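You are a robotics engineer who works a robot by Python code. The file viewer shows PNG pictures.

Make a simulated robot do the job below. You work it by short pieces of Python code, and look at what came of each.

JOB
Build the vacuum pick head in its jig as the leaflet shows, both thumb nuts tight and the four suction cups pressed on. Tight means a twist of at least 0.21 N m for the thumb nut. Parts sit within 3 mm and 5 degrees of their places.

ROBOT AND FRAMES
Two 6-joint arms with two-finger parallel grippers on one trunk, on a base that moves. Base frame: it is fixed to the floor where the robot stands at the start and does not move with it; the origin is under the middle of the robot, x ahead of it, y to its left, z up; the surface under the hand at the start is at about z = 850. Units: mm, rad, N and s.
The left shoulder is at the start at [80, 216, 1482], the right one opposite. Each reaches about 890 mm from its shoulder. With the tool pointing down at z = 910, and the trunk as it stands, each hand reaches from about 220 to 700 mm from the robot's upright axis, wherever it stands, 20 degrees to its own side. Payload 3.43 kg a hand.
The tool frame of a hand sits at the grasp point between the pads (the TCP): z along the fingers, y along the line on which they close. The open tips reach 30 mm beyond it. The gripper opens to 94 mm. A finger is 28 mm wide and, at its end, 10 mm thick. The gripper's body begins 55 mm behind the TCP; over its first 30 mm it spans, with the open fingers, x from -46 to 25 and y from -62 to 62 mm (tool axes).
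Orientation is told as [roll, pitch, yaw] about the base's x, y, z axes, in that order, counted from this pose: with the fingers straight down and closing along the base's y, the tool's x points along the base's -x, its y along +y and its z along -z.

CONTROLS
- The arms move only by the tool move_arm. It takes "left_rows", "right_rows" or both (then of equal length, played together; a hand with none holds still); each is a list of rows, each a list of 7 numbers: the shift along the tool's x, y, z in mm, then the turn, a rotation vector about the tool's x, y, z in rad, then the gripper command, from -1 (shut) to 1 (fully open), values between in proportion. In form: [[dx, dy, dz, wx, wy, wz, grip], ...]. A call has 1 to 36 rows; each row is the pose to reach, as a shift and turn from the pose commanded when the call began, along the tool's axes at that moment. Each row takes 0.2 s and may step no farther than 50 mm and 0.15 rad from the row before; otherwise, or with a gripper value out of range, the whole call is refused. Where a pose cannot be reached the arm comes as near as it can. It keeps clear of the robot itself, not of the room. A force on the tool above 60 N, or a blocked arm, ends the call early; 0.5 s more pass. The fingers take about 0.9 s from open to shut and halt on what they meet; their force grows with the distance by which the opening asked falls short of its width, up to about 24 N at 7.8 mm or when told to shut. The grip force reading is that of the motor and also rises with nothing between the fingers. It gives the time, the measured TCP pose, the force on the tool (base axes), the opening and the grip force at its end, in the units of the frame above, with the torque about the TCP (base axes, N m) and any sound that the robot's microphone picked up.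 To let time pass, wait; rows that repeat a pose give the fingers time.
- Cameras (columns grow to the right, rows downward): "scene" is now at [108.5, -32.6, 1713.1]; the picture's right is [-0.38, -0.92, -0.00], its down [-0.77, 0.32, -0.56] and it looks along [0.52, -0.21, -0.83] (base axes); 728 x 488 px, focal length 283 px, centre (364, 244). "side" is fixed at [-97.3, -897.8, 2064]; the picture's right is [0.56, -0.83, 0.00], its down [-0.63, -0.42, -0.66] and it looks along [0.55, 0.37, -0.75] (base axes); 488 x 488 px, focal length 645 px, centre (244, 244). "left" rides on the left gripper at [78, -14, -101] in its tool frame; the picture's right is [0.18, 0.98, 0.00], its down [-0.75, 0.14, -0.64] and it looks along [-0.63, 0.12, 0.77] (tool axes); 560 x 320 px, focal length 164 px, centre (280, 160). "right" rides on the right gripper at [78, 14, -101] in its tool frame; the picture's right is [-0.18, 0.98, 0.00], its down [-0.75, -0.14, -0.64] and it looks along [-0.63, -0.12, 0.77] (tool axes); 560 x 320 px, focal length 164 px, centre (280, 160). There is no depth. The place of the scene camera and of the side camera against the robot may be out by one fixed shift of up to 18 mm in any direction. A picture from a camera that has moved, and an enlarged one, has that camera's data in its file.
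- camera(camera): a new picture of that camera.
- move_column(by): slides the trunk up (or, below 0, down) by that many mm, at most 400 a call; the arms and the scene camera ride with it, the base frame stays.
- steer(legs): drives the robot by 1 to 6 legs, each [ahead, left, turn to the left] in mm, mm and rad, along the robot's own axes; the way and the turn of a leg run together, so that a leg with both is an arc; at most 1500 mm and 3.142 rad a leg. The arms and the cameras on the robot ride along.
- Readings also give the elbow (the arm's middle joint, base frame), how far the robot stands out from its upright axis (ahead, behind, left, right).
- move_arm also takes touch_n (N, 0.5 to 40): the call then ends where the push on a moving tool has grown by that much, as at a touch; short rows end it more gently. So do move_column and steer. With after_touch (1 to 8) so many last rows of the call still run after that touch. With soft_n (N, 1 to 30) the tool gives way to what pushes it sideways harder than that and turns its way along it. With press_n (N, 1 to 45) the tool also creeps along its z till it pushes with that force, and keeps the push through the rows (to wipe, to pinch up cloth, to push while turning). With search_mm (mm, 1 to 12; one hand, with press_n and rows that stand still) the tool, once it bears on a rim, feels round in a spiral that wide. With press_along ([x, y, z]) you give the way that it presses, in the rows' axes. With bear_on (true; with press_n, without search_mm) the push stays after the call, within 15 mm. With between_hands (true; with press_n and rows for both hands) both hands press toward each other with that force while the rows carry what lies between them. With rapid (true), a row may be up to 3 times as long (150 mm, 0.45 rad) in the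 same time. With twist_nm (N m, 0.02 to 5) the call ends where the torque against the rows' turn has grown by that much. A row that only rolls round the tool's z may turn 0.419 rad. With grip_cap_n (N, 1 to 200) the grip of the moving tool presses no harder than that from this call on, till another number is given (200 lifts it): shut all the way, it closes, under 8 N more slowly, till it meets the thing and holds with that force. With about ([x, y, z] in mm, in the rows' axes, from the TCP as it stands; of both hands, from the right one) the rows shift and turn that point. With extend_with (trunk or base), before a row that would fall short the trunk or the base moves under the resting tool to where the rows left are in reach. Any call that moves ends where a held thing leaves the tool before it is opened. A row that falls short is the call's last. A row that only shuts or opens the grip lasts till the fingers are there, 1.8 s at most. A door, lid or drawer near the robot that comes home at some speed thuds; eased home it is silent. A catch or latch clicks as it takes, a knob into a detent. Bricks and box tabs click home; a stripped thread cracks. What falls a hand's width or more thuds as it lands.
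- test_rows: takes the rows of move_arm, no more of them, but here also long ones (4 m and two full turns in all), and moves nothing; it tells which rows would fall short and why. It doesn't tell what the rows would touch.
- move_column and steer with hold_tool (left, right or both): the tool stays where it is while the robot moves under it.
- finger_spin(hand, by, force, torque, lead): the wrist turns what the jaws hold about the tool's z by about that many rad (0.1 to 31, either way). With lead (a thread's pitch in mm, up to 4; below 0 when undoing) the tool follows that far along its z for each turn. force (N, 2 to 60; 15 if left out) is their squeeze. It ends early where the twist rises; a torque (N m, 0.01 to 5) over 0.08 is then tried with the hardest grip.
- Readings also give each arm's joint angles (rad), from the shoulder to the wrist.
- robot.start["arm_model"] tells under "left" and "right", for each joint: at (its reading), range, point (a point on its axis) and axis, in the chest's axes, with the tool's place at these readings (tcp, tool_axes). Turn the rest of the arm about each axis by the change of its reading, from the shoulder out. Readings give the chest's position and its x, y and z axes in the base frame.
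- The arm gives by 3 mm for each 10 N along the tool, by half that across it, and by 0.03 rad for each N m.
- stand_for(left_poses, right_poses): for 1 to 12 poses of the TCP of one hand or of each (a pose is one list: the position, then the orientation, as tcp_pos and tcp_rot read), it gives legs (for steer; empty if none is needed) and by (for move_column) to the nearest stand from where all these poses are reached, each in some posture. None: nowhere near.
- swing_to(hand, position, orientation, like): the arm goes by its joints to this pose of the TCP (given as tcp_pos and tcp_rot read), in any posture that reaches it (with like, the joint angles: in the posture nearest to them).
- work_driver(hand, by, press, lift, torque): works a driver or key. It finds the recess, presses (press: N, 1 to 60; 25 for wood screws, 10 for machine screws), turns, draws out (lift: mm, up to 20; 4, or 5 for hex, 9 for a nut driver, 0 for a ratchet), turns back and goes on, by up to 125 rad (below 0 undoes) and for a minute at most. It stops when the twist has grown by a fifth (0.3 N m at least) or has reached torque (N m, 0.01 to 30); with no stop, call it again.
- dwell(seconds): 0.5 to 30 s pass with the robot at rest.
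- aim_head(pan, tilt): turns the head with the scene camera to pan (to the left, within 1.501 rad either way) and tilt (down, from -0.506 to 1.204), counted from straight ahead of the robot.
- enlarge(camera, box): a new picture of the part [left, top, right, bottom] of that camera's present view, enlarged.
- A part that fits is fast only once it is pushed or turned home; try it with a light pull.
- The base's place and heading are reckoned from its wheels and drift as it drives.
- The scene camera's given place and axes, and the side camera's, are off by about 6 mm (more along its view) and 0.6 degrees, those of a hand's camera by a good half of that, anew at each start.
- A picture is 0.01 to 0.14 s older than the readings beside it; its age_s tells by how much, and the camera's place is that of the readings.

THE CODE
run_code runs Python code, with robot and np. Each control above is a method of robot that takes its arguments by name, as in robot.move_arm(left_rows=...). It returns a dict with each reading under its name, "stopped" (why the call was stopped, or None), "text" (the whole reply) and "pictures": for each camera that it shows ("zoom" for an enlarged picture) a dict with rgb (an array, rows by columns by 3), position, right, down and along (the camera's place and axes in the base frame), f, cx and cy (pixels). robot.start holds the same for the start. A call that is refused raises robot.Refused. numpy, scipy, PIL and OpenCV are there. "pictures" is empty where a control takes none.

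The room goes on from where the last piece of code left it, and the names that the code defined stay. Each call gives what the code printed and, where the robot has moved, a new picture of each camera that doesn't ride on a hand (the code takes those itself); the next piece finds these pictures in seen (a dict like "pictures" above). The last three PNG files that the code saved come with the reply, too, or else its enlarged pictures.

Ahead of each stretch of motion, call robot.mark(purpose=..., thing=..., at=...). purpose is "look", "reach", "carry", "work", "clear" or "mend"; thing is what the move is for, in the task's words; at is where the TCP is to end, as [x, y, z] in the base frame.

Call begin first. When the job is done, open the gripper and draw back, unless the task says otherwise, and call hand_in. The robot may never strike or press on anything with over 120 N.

Request:
begin()

```text
The code runs in /workdir/runs/start0.
time: 0.0
left_tcp_pos: [525.6, -80.9, 1098.4]
left_tcp_rot: [-0.001, 0.001, -0.002]
left_wrist_force: [-0.3, -0.3, 0.1]
left_torque: [-0.03, 0.03, 0.05]
left_grip_width: 93.7
left_gripper_force: 0.2
left_joint angles: [-0.586, 0.588, 0.0, 1.422, 0.0, -2.011, 0.586]
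left_elbow: [273.5, 86.6, 1201.8]
right_tcp_pos: [242.6, -703.4, 999.4]
right_tcp_rot: [0.001, -0.001, 0.0]
right_wrist_force: [-0.2, 1.0, 0.6]
right_torque: [-0.01, 0.03, 0.01]
right_grip_width: 94.0
right_gripper_force: 0.0
right_joint angles: [1.25, 0.464, 0.0, 1.316, 0.0, -1.78, -1.25]
right_elbow: [143.5, -400.9, 1176.6]
trunk travel left (down, up): [-814.0, 26.0]
robot x, y, heading: [-2.0, -4.7, -0.001]
stands out: [580.0, 332.0, 312.0, 765.0]
chest position: [0.1, 0.1, 1482.3]
chest axes: [[1.0, 0.0, -0.0002], [0.0, 1.0, 0.0002], [0.0002, -0.0002, 1.0]]
head pan, tilt: [-0.391, 0.976]
at 0 s; pictures: scene, side
```

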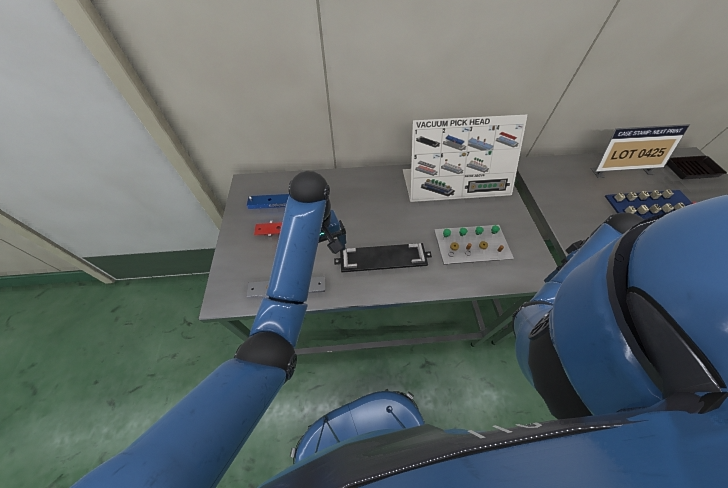

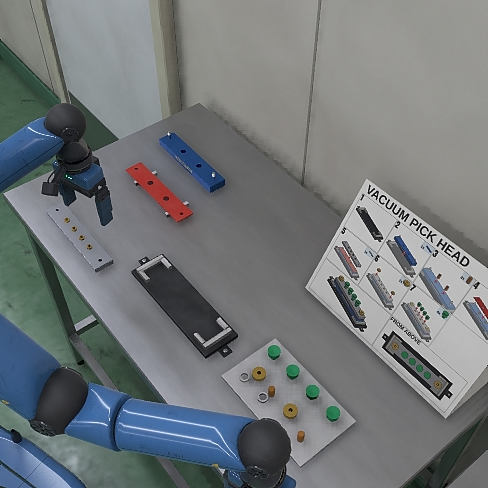

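```python
from PIL import Image
import pickle
def sv(p,name,scale=1):
    im=Image.fromarray(p['rgb'])
    if scale!=1: im=im.resize((int(im.width*scale),int(im.height*scale)),Image.LANCZOS)
    im.save(name)
def zoom(cam,box,name=None,scale=1):
    r=robot.enlarge(camera=cam,box=box); p=r['pictures']['zoom']
    if name: sv(p,name,scale)
    return p
z=zoom('scene',[400,108,535,205],'a.png')
print({k:(v if k!='rgb' else v.shape) for k,v in z.items()})
z=zoom('side',[300,170,488,425],'b.png',1.5)
print({k:(v if k!='rgb' else v.shape) for k,v in z.items()})
print(robot.start.keys()); print(robot.start['arm_model'])
```

```text
{'position': array([ 108.5,  -32.6, 1713.1]), 'right': array([-3.810e-01, -9.246e-01, -1.000e-04]), 'down': array([-0.7655,  0.3155, -0.5608]), 'along': array([ 0.5186, -0.2136, -0.8279]), 'f': 1423.1, 'cx': -156.7, 'cy': 684.2, 'age_s': 0.047, 'rgb': (488, 728, 3)}
{'position': array([ -97.3, -897.8, 2064. ]), 'right': array([ 0.5568, -0.8307,  0.    ]), 'down': array([-0.6251, -0.419 , -0.6585]), 'along': array([ 0.547 ,  0.3666, -0.7526]), 'f': 1235.0, 'cx': 21.1, 'cy': 141.6, 'age_s': 0.119, 'rgb': (488, 488, 3)}
dict_keys(['stopped', 'text', 'time', 'left_tcp_pos', 'left_tcp_rot', 'left_wrist_force', 'left_torque', 'left_grip_width', 'left_gripper_force', 'left_joint angles', 'left_elbow', 'right_tcp_pos', 'right_tcp_rot', 'right_wrist_force', 'right_torque', 'right_grip_width', 'right_gripper_force', 'right_joint angles', 'right_elbow', 'trunk travel left (down, up)', 'robot x, y, heading', 'stands out', 'chest position', 'chest axes', 'head pan, tilt', 'pictures', 'arm_model'])
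{'left': {'at': [-0.58661, 0.58835, 0.0, 1.42244, 0.0, -2.0101, 0.58661], 'range': [[-1.8675, 1.8675], [-1.15192, 2.16421], [0.0, 0.0], [0.03491, 2.56563], [-2.86234, 2.86234], [-2.00713, 2.00713], [-3.00197, 3.00197]], 'point': [[79.7, 215.9, 102.1], [79.7, 215.9, 0.2], [130.0, 182.5, -90.3], [272.9, 87.5, -280.7], [362.6, 27.9, -270.9], [525.3, -80.3, -178.9], [525.4, -80.3, -248.9]], 'axis': [[-0.0002, 0.0002, 1.0], [-0.5535, -0.8328, 0.0], [0.0, 0.0, 0.0], [-0.5535, -0.8328, 0.0], [-0.7535, 0.5007, -0.4261], [-0.5535, -0.8328, 0.0], [-0.0007, 0.0005, 1.0]], 'slides': [False, False, False, False, False, False, False], 'tcp': [525.5, -80.4, -383.9], 'tool_axes': [[-1.0, 0.0, -0.0007], [0.0, 1.0, -0.0005], [0.0007, -0.0005, -1.0]]}, 'right': {'at': [1.25, 0.46478, 0.0, 1.31511, 0.0, -1.77989, -1.24983], 'range': [[-1.8675, 1.8675], [-1.15192, 2.16421], [0.0, 0.0], [0.03491, 2.56563], [-2.86234, 2.86234], [-2.00713, 2.00713], [-3.00197, 3.00197]], 'point': [[79.7, -215.3, 102.1], [79.7, -215.4, 0.3], [95.1, -261.6, -96.9], [141.5, -401.0, -307.1], [175.2, -502.6, -322.2], [241.8, -703.1, -277.3], [241.8, -703.1, -347.3]], 'axis': [[0.0002, -0.0002, -1.0], [-0.949, -0.3154, -0.0001], [0.0, 0.0, 0.0], [-0.949, -0.3154, -0.0001], [0.3085, -0.9282, 0.2079], [-0.949, -0.3154, -0.0001], [0.0002, -0.0003, -1.0]], 'slides': [False, False, False, False, False, False, False], 'tcp': [241.9, -703.1, -482.3], 'tool_axes': [[-1.0, 0.0001, -0.0002], [0.0001, 1.0, -0.0003], [0.0002, -0.0003, -1.0]]}}
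at 0 s; pictures: a.png, b.png
```

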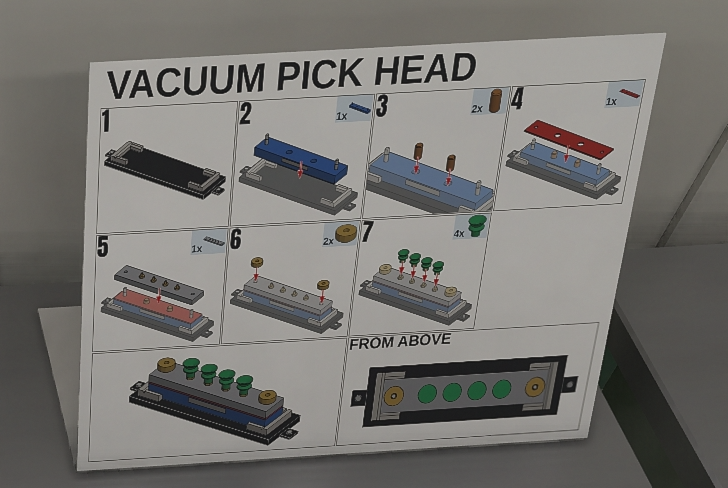

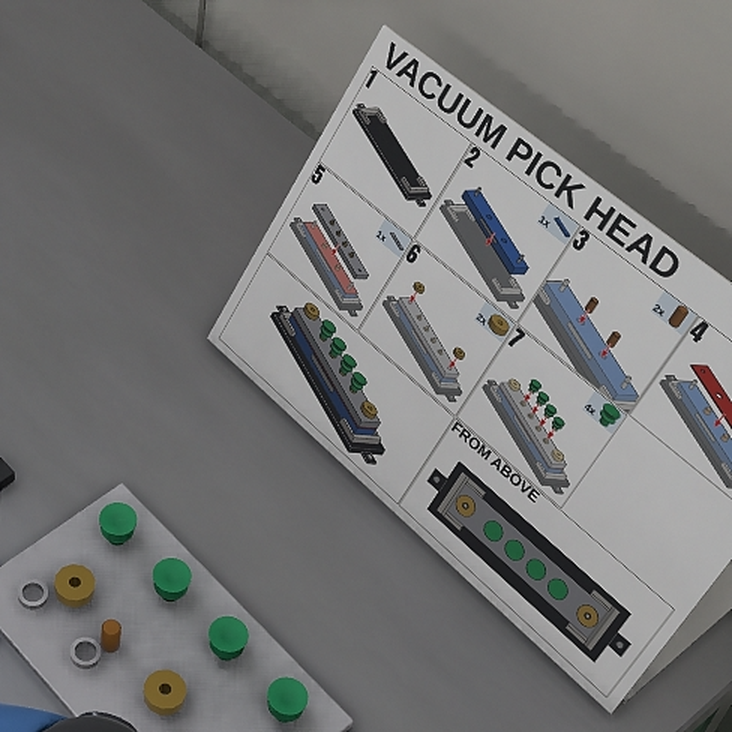

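```python
z=zoom('scene',[438,122,498,156],'a.png',1.5)
z=zoom('scene',[412,148,472,182],'b.png',1.5)
z=zoom('scene',[468,120,528,180],'c.png',1.5)
```

```text
at 0 s; pictures: a.png, b.png, c.png
```

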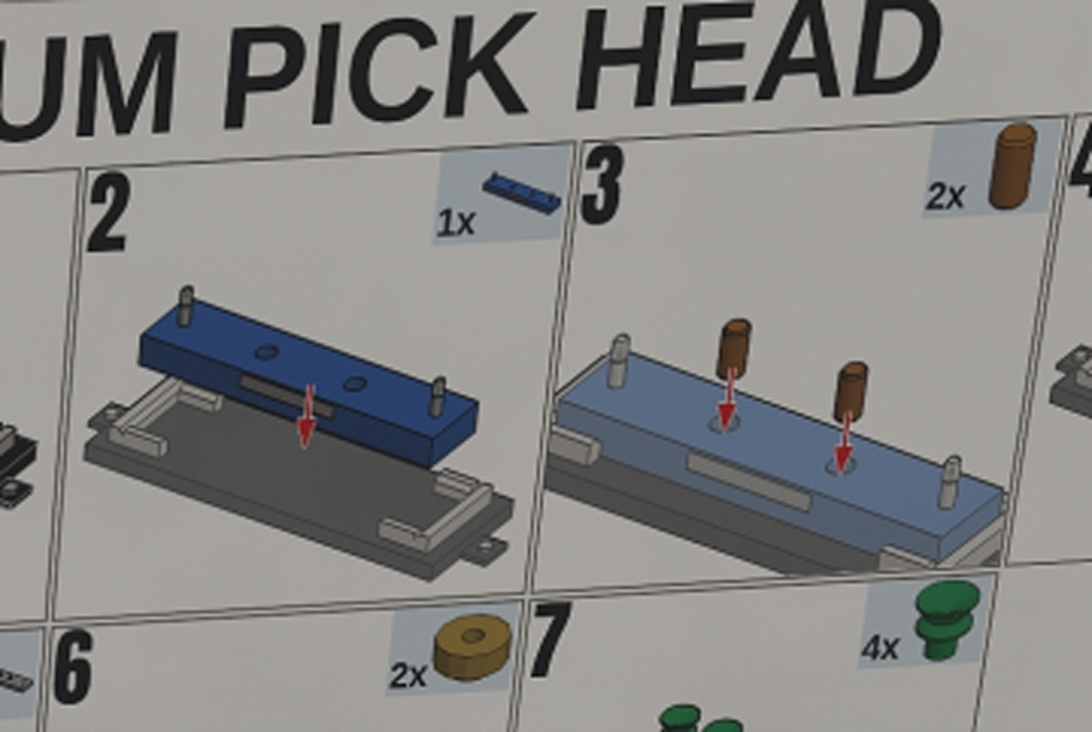

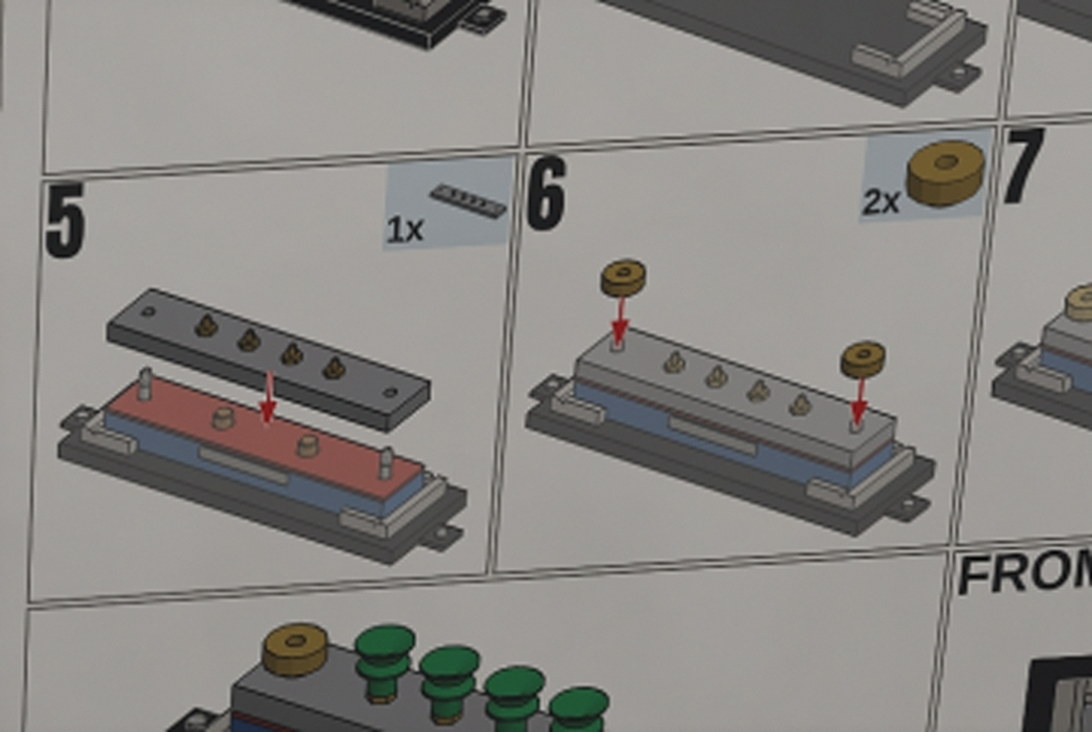

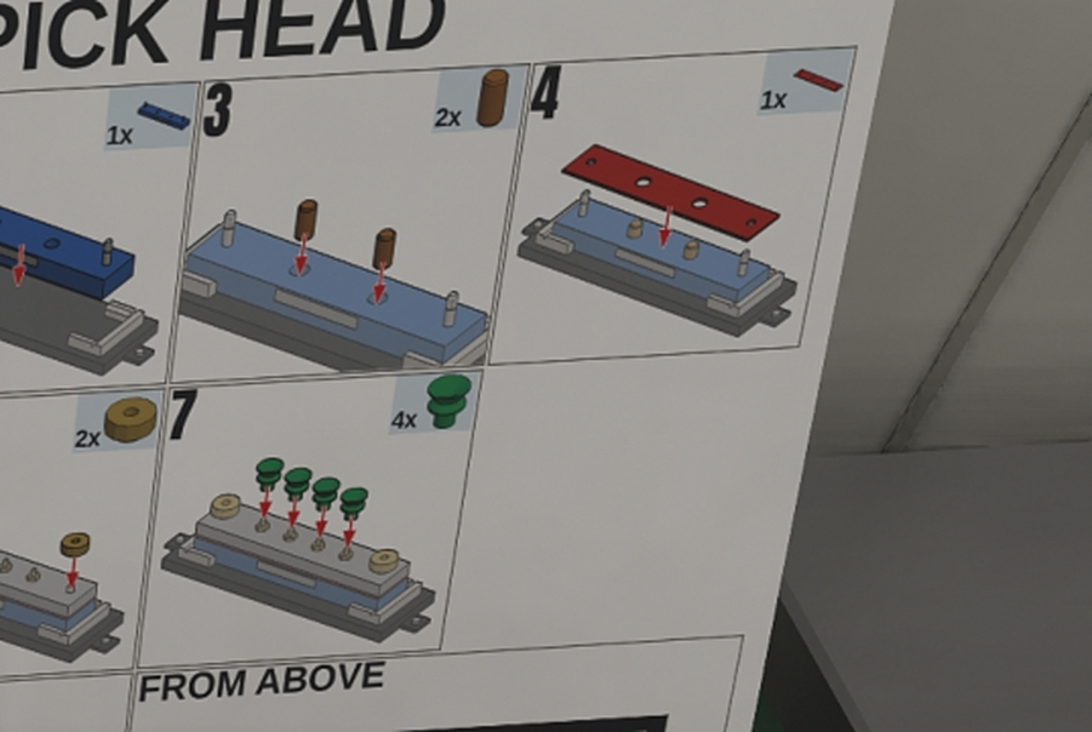

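```python
z=zoom('side',[115,120,235,240],'a.png',2)
z=zoom('side',[120,245,245,370],'b.png',2)
z=zoom('side',[218,330,358,470],'c.png',2)
```

```text
at 0 s; pictures: a.png, b.png, c.png
```

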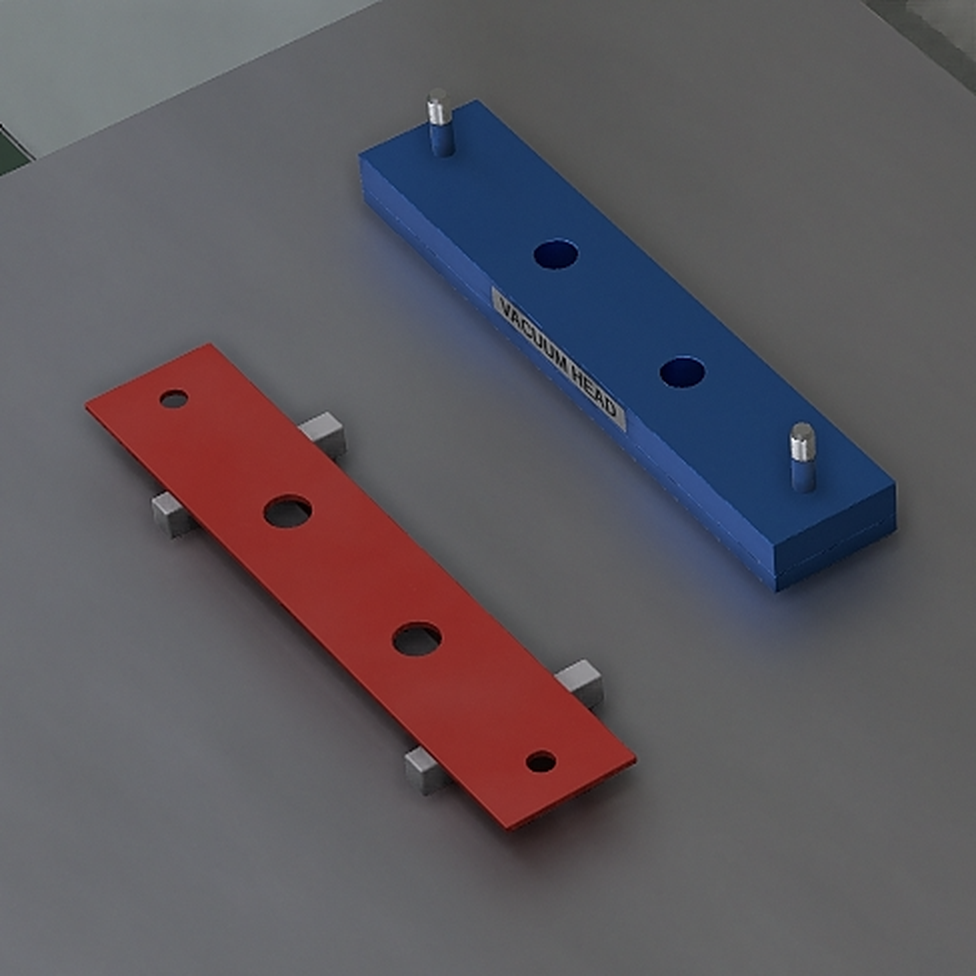

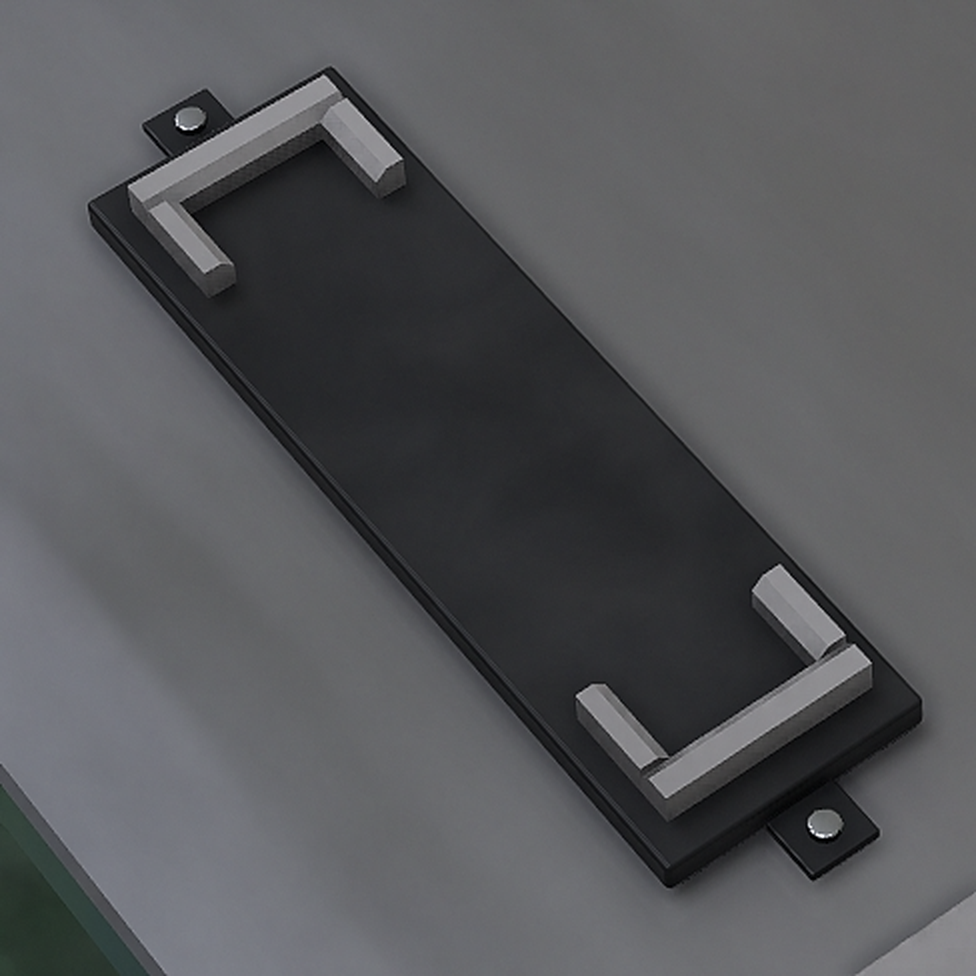

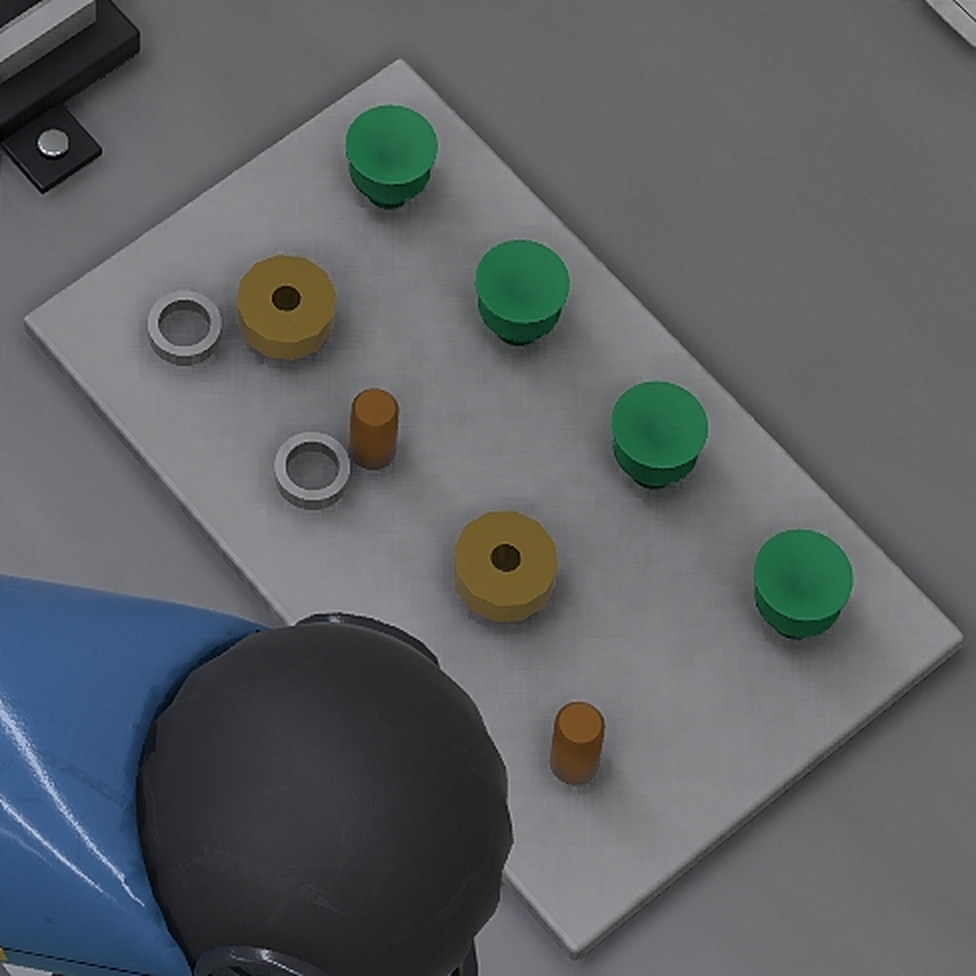

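```python
zs_plate=zoom('side',[35,190,125,280],'a.png',2)
zc_jig=zoom('scene',[325,222,440,299],'b.png',2)
zc_mat=zoom('scene',[425,212,525,279],'c.png',2)
zs_blue=zoom('side',[115,120,235,240])
zs_jig=zoom('side',[120,245,245,370])
zs_mat=zoom('side',[218,330,358,470])
```

```text
at 0 s; pictures: a.png, b.png, c.png
```

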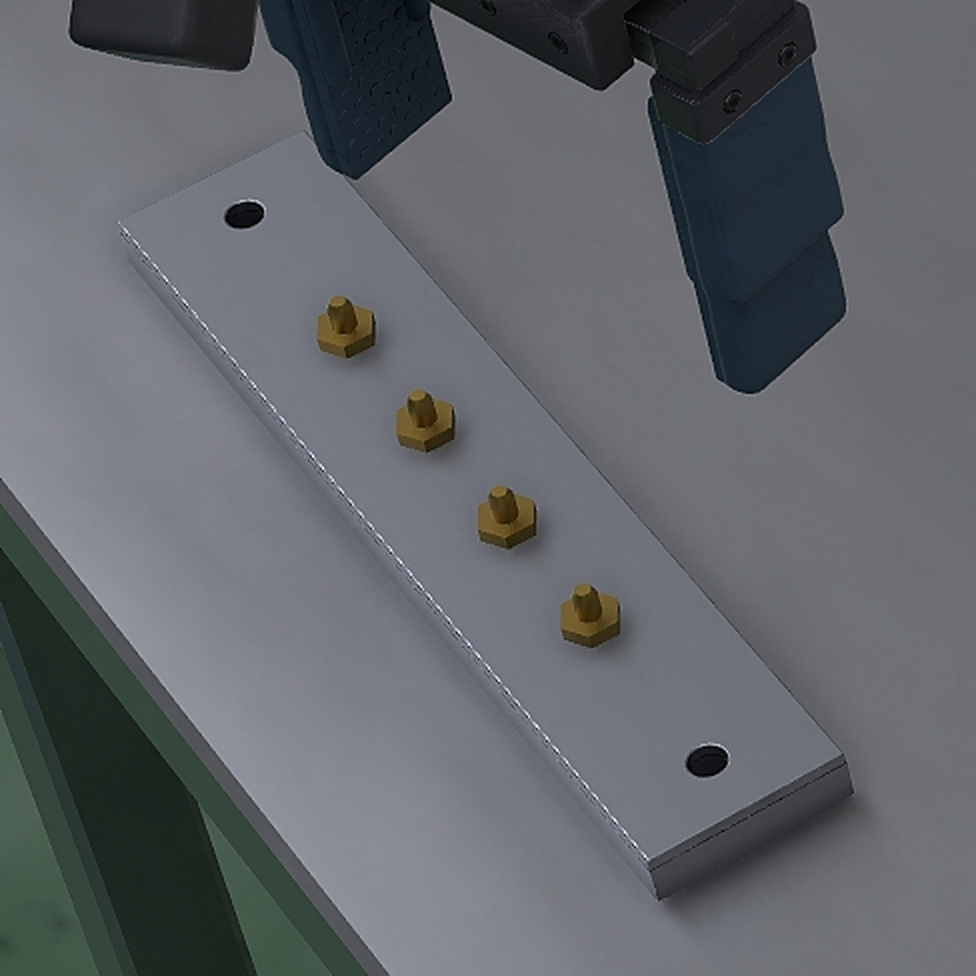

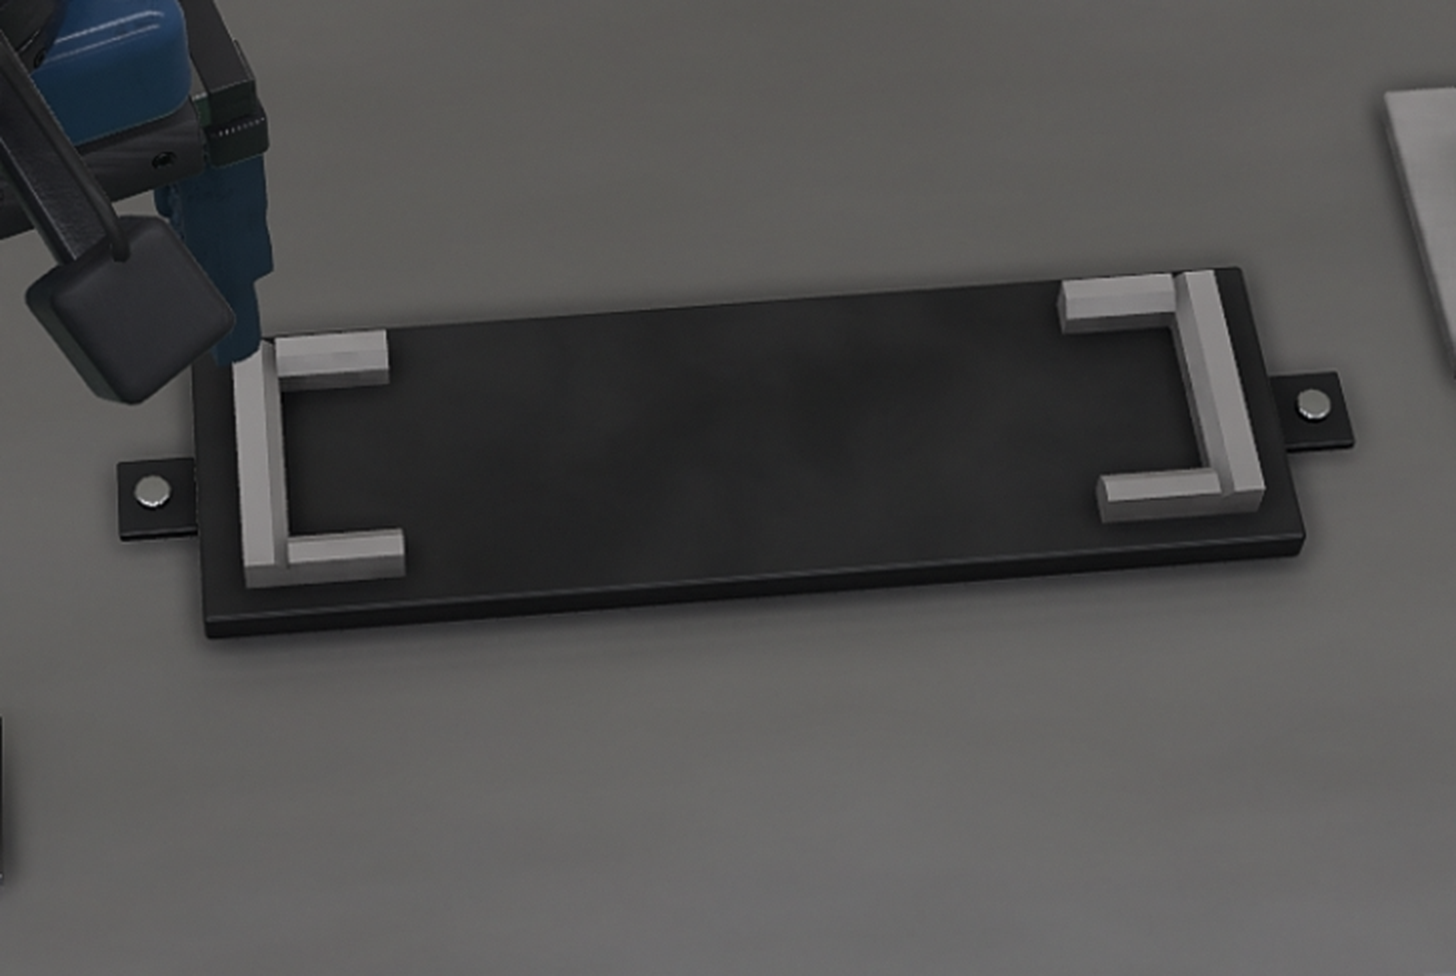

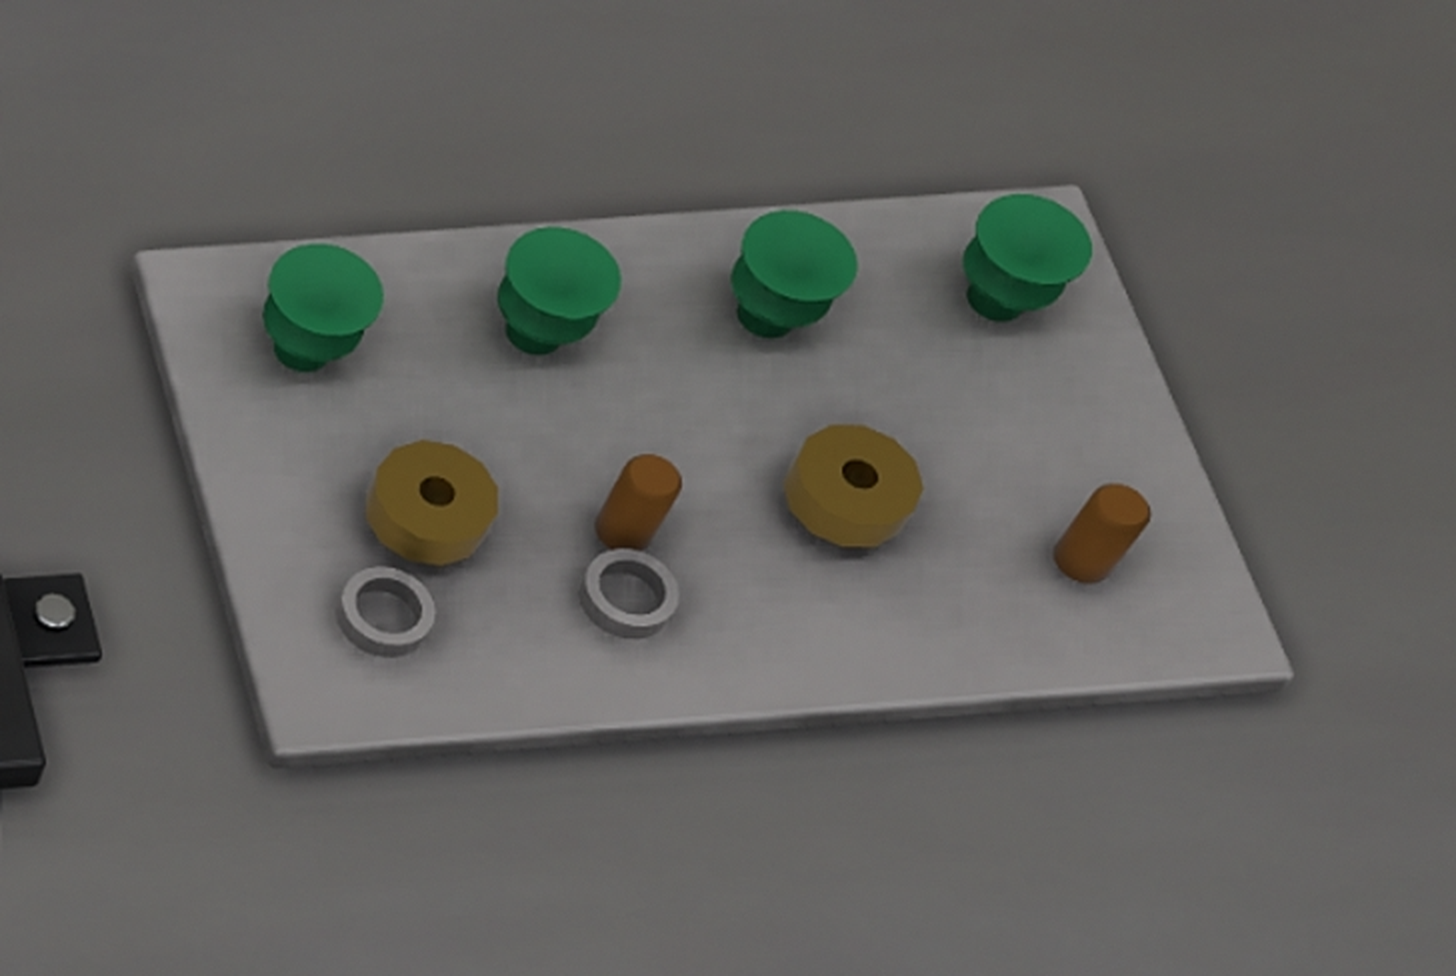

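```python
pl=robot.camera(camera='left')['pictures']['left']; sv(pl,'a.png',2)
pr=robot.camera(camera='right')['pictures']['right']; sv(pr,'b.png',2)
zc_pl=zoom('scene',[210,185,380,305],'c.png',2)
for p in (pl,pr): print({k:(v if k!='rgb' else v.shape) for k,v in p.items()})
```

```text
{'position': array([ 447.9,  -94.1, 1197.7]), 'right': array([-0.1838,  0.983 , -0.0012]), 'down': array([0.7537, 0.1416, 0.6418]), 'along': array([ 0.631 ,  0.1171, -0.7669]), 'f': 164.3, 'cx': 280.0, 'cy': 160.0, 'age_s': 0.044, 'rgb': (320, 560, 3)}
{'position': array([ 164.6, -688.8, 1102.6]), 'right': array([1.843e-01, 9.829e-01, 2.000e-04]), 'down': array([ 0.7538, -0.1415,  0.6416]), 'along': array([ 0.6308, -0.1181, -0.7669]), 'f': 164.3, 'cx': 280.0, 'cy': 160.0, 'age_s': 0.048, 'rgb': (320, 560, 3)}
at 0 s; pictures: a.png, b.png, c.png
```

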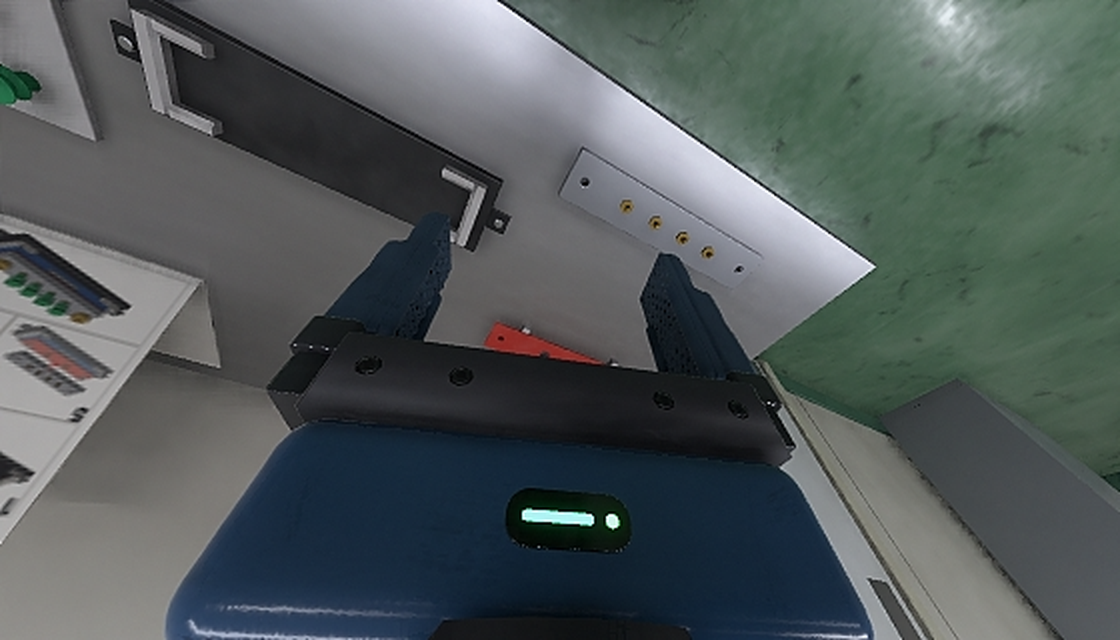

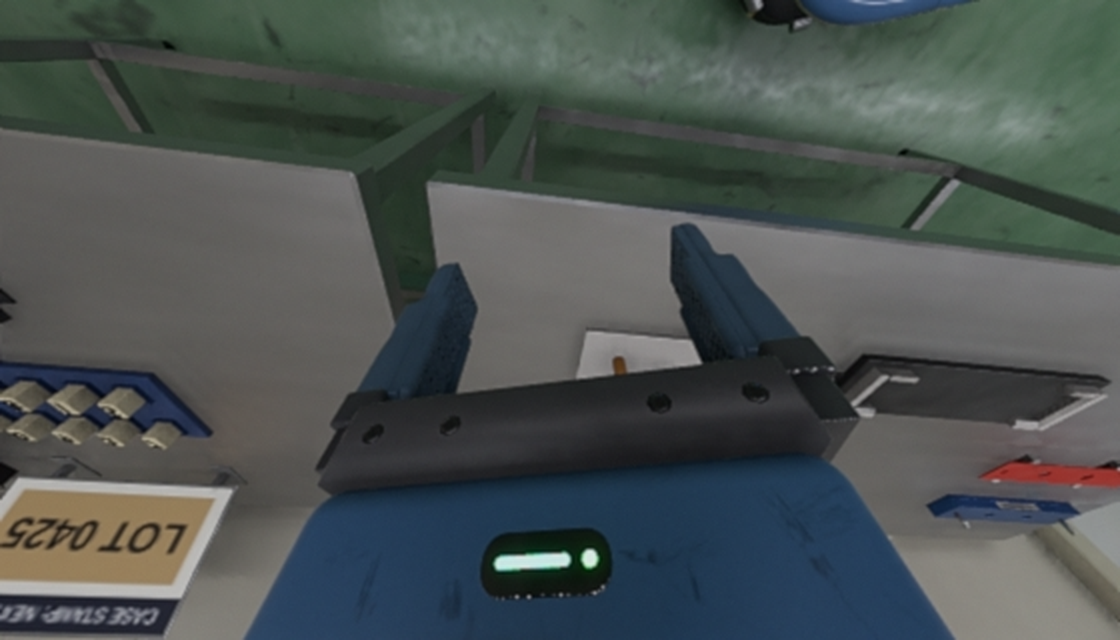

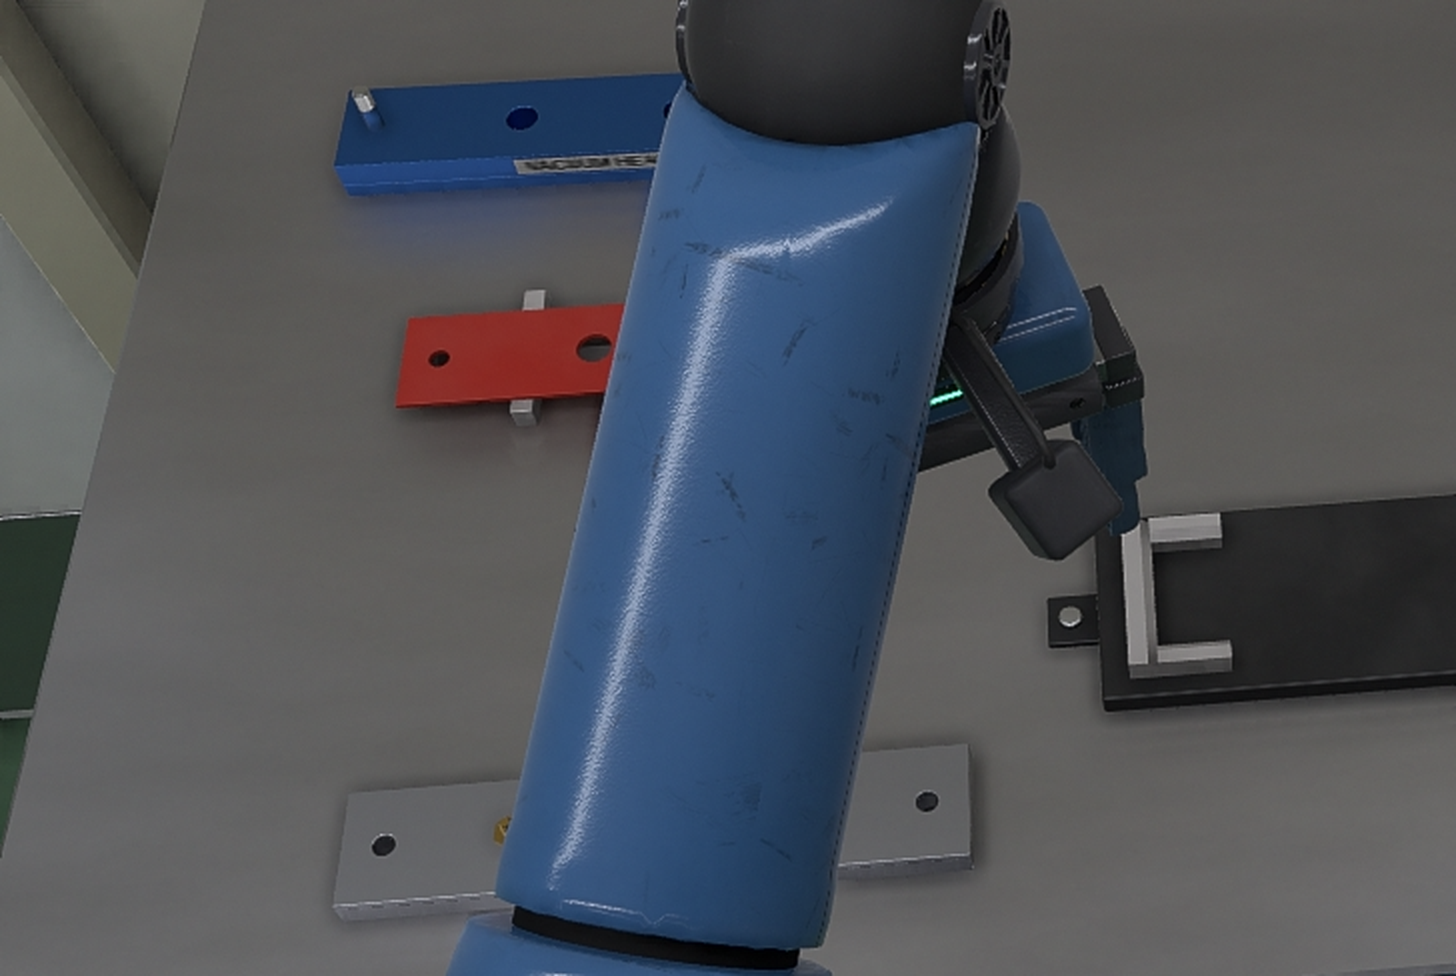

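```python
np.set_printoptions(precision=2,suppress=True,linewidth=150)
from scipy.spatial.transform import Rotation as Ro
def ray(p,uv,s=2):
    u,v=uv[0]/s,uv[1]/s
    d=np.array(p['along'])+np.array(p['right'])*(u-p['cx'])/p['f']+np.array(p['down'])*(v-p['cy'])/p['f']
    return np.array(p['position'],float),d/np.linalg.norm(d)
def onz(p,uv,z,s=2):
    o,d=ray(p,uv,s); return o+d*(z-o[2])/d[2]
def tri(*rays):
    A=np.zeros((3,3));b=np.zeros(3)
    for o,d in rays:
        M=np.eye(3)-np.outer(d,d);A+=M;b+=M@o
    x=np.linalg.solve(A,b)
    return x,[round(float(np.linalg.norm(np.cross(x-o,d))),1) for o,d in rays]
def proj(p,X,s=2):
    d=np.array(X,float)-p['position']; w=d@p['along']
    return np.stack([(p['cx']+p['f']*(d@p['right'])/w)*s,(p['cy']+p['f']*(d@p['down'])/w)*s],-1)
obs={ # name: list of (cam,pic,uv)
'boltL':[('side',zs_jig,(190,118)),('scene',zc_jig,(152,490)),('left',pl,(499,223))],
'boltR':[('side',zs_jig,(826,823)),('scene',zc_jig,(1314,403)),('left',pl,(125,43))],
'jigNL':[('side',zs_jig,(89,205)),('scene',zc_jig,(205,622))],
'jigNR':[('side',zs_jig,(668,868)),('scene',zc_jig,(1305,534))],
'jigFR':[('side',zs_jig,(922,700)),('scene',zc_jig,(1240,268))],
'nut1':[('side',zs_mat,(286,298)),('scene',zc_mat,(437,491))],
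'nut2':[('side',zs_mat,(506,557)),('scene',zc_mat,(860,474))],
'pin1':[('side',zs_mat,(375,407)),('scene',zc_mat,(653,476))],
'pin2':[('side',zs_mat,(580,722)),('scene',zc_mat,(1122,506))],
'cup1':[('side',zs_mat,(391.5,145)),('scene',zc_mat,(326,289))],
'cup2':[('side',zs_mat,(522.5,281)),('scene',zc_mat,(563,272))],
'cup3':[('side',zs_mat,(659.5,425)),('scene',zc_mat,(799,256))],
'cup4':[('side',zs_mat,(803.5,575)),('scene',zc_mat,(1033,239.5))],
'ring1':[('side',zs_mat,(184,323)),('scene',zc_mat,(387,605))],
'ring2':[('side',zs_mat,(312,466)),('scene',zc_mat,(631,588))],
'greyL':[('side',zs_plate,(245,214)),('scene',zc_pl,(384,845)),('left',pl,(739,269))],
'greyR':[('side',zs_plate,(707.5,760)),('scene',zc_pl,(927,802)),('left',pl,(585,182))],
'redL':[('side',zs_blue,(174,399)),('scene',zc_pl,(439,358))],
'red2':[('side',zs_blue,(288,511)),('scene',zc_pl,(594,348))],
'blue2':[('side',zs_blue,(556,254)),('scene',zc_pl,(522,118))],
'blueNL':[('side',zs_blue,(359,154)),('scene',zc_pl,(334,165))],
'studL':[('side',zs_blue,(438,96)),('scene',zc_pl,(360,92))],
}
P0={}
for k,v in obs.items():
    x,e=tri(*[ray(p,uv) for c,p,uv in v[:2]]); P0[k]=x
    print(k,x,e, [onz(p,uv,x[2]) for c,p,uv in v[2:]])
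```

```text
boltL [ 606.29 -138.    860.95] [5.9, 5.9] [array([ 603.79, -131.85,  860.95])]
boltR [ 508.68 -448.19  860.19] [6.6, 6.6] [array([ 509.64, -430.89,  860.19])]
jigNL [ 560.14 -137.    864.46] [5.8, 5.8] []
jigNR [ 470.24 -422.39  865.34] [6.7, 6.7] []
jigFR [ 554.47 -449.17  864.8 ] [6.5, 6.5] []
nut1 [ 494.82 -542.95  876.72] [6.8, 6.8] []
nut2 [ 459.63 -641.22  876.6 ] [6.9, 6.9] []
pin1 [ 473.94 -587.19  887.03] [6.7, 6.7] []
pin2 [ 423.62 -686.26  886.96] [6.8, 6.8] []
cup1 [ 551.8  -543.91  887.43] [6.9, 6.9] []
cup2 [ 533.75 -601.29  887.44] [7.0, 7.0] []
cup3 [ 515.5  -658.8   887.15] [7.1, 7.1] []
cup4 [ 497.47 -716.26  886.92] [7.2, 7.2] []
ring1 [ 475.39 -519.39  867.28] [6.9, 6.9] []
ring2 [ 457.15 -576.89  866.99] [6.9, 6.9] []
greyL [606.25 151.07 869.48] [4.8, 4.8] [array([604.56, 144.58, 869.48])]
greyR [541.98 -54.7  868.32] [5.2, 5.2] [array([543.39, -52.02, 868.32])]
redL [840.18  83.91 870.01] [5.8, 5.8] []
red2 [819.23  17.21 869.66] [5.7, 5.7] []
blue2 [965.3   17.23 877.24] [6.2, 6.2] []
blueNL [969.01 107.12 877.54] [6.2, 6.2] []
studL [987.36  83.94 901.13] [5.9, 5.9] []
at 0 s; pictures: none, as the robot has not moved
```

```python
zc_base=zoom('scene',[190,280,560,488],'a.png',2)
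zs_base=zoom('side',[0,180,308,488],'b.png',2)
th=-0.305
print(robot.stand_for(left_poses=[[955,-15,885,0,0,th+np.pi/2]])['text'])
print(robot.stand_for(left_poses=[[955,-15,885,0,0,th+np.pi/2],[557,-288,900,0,0,th+np.pi/2]])['text'])
print(robot.stand_for(left_poses=[[955,-15,885,0,0,th+np.pi/2],[557,-288,900,0,0,th+np.pi/2],[574,48,885,0,0,th+np.pi/2]],right_poses=[[557,-288,930,0,0,th],[497,-716,890,0,0,th]])['text'])
```

```text
legs: [[150.0, 0.0, 0.0], [0.0, 0.0, -1.047]]
by: -200.0
legs: [[225.0, 225.0, 0.0], [0.0, 0.0, -1.571]]
by: -100.0
legs: None
by: None
at 0 s; pictures: scene, side, a.png, b.png
```

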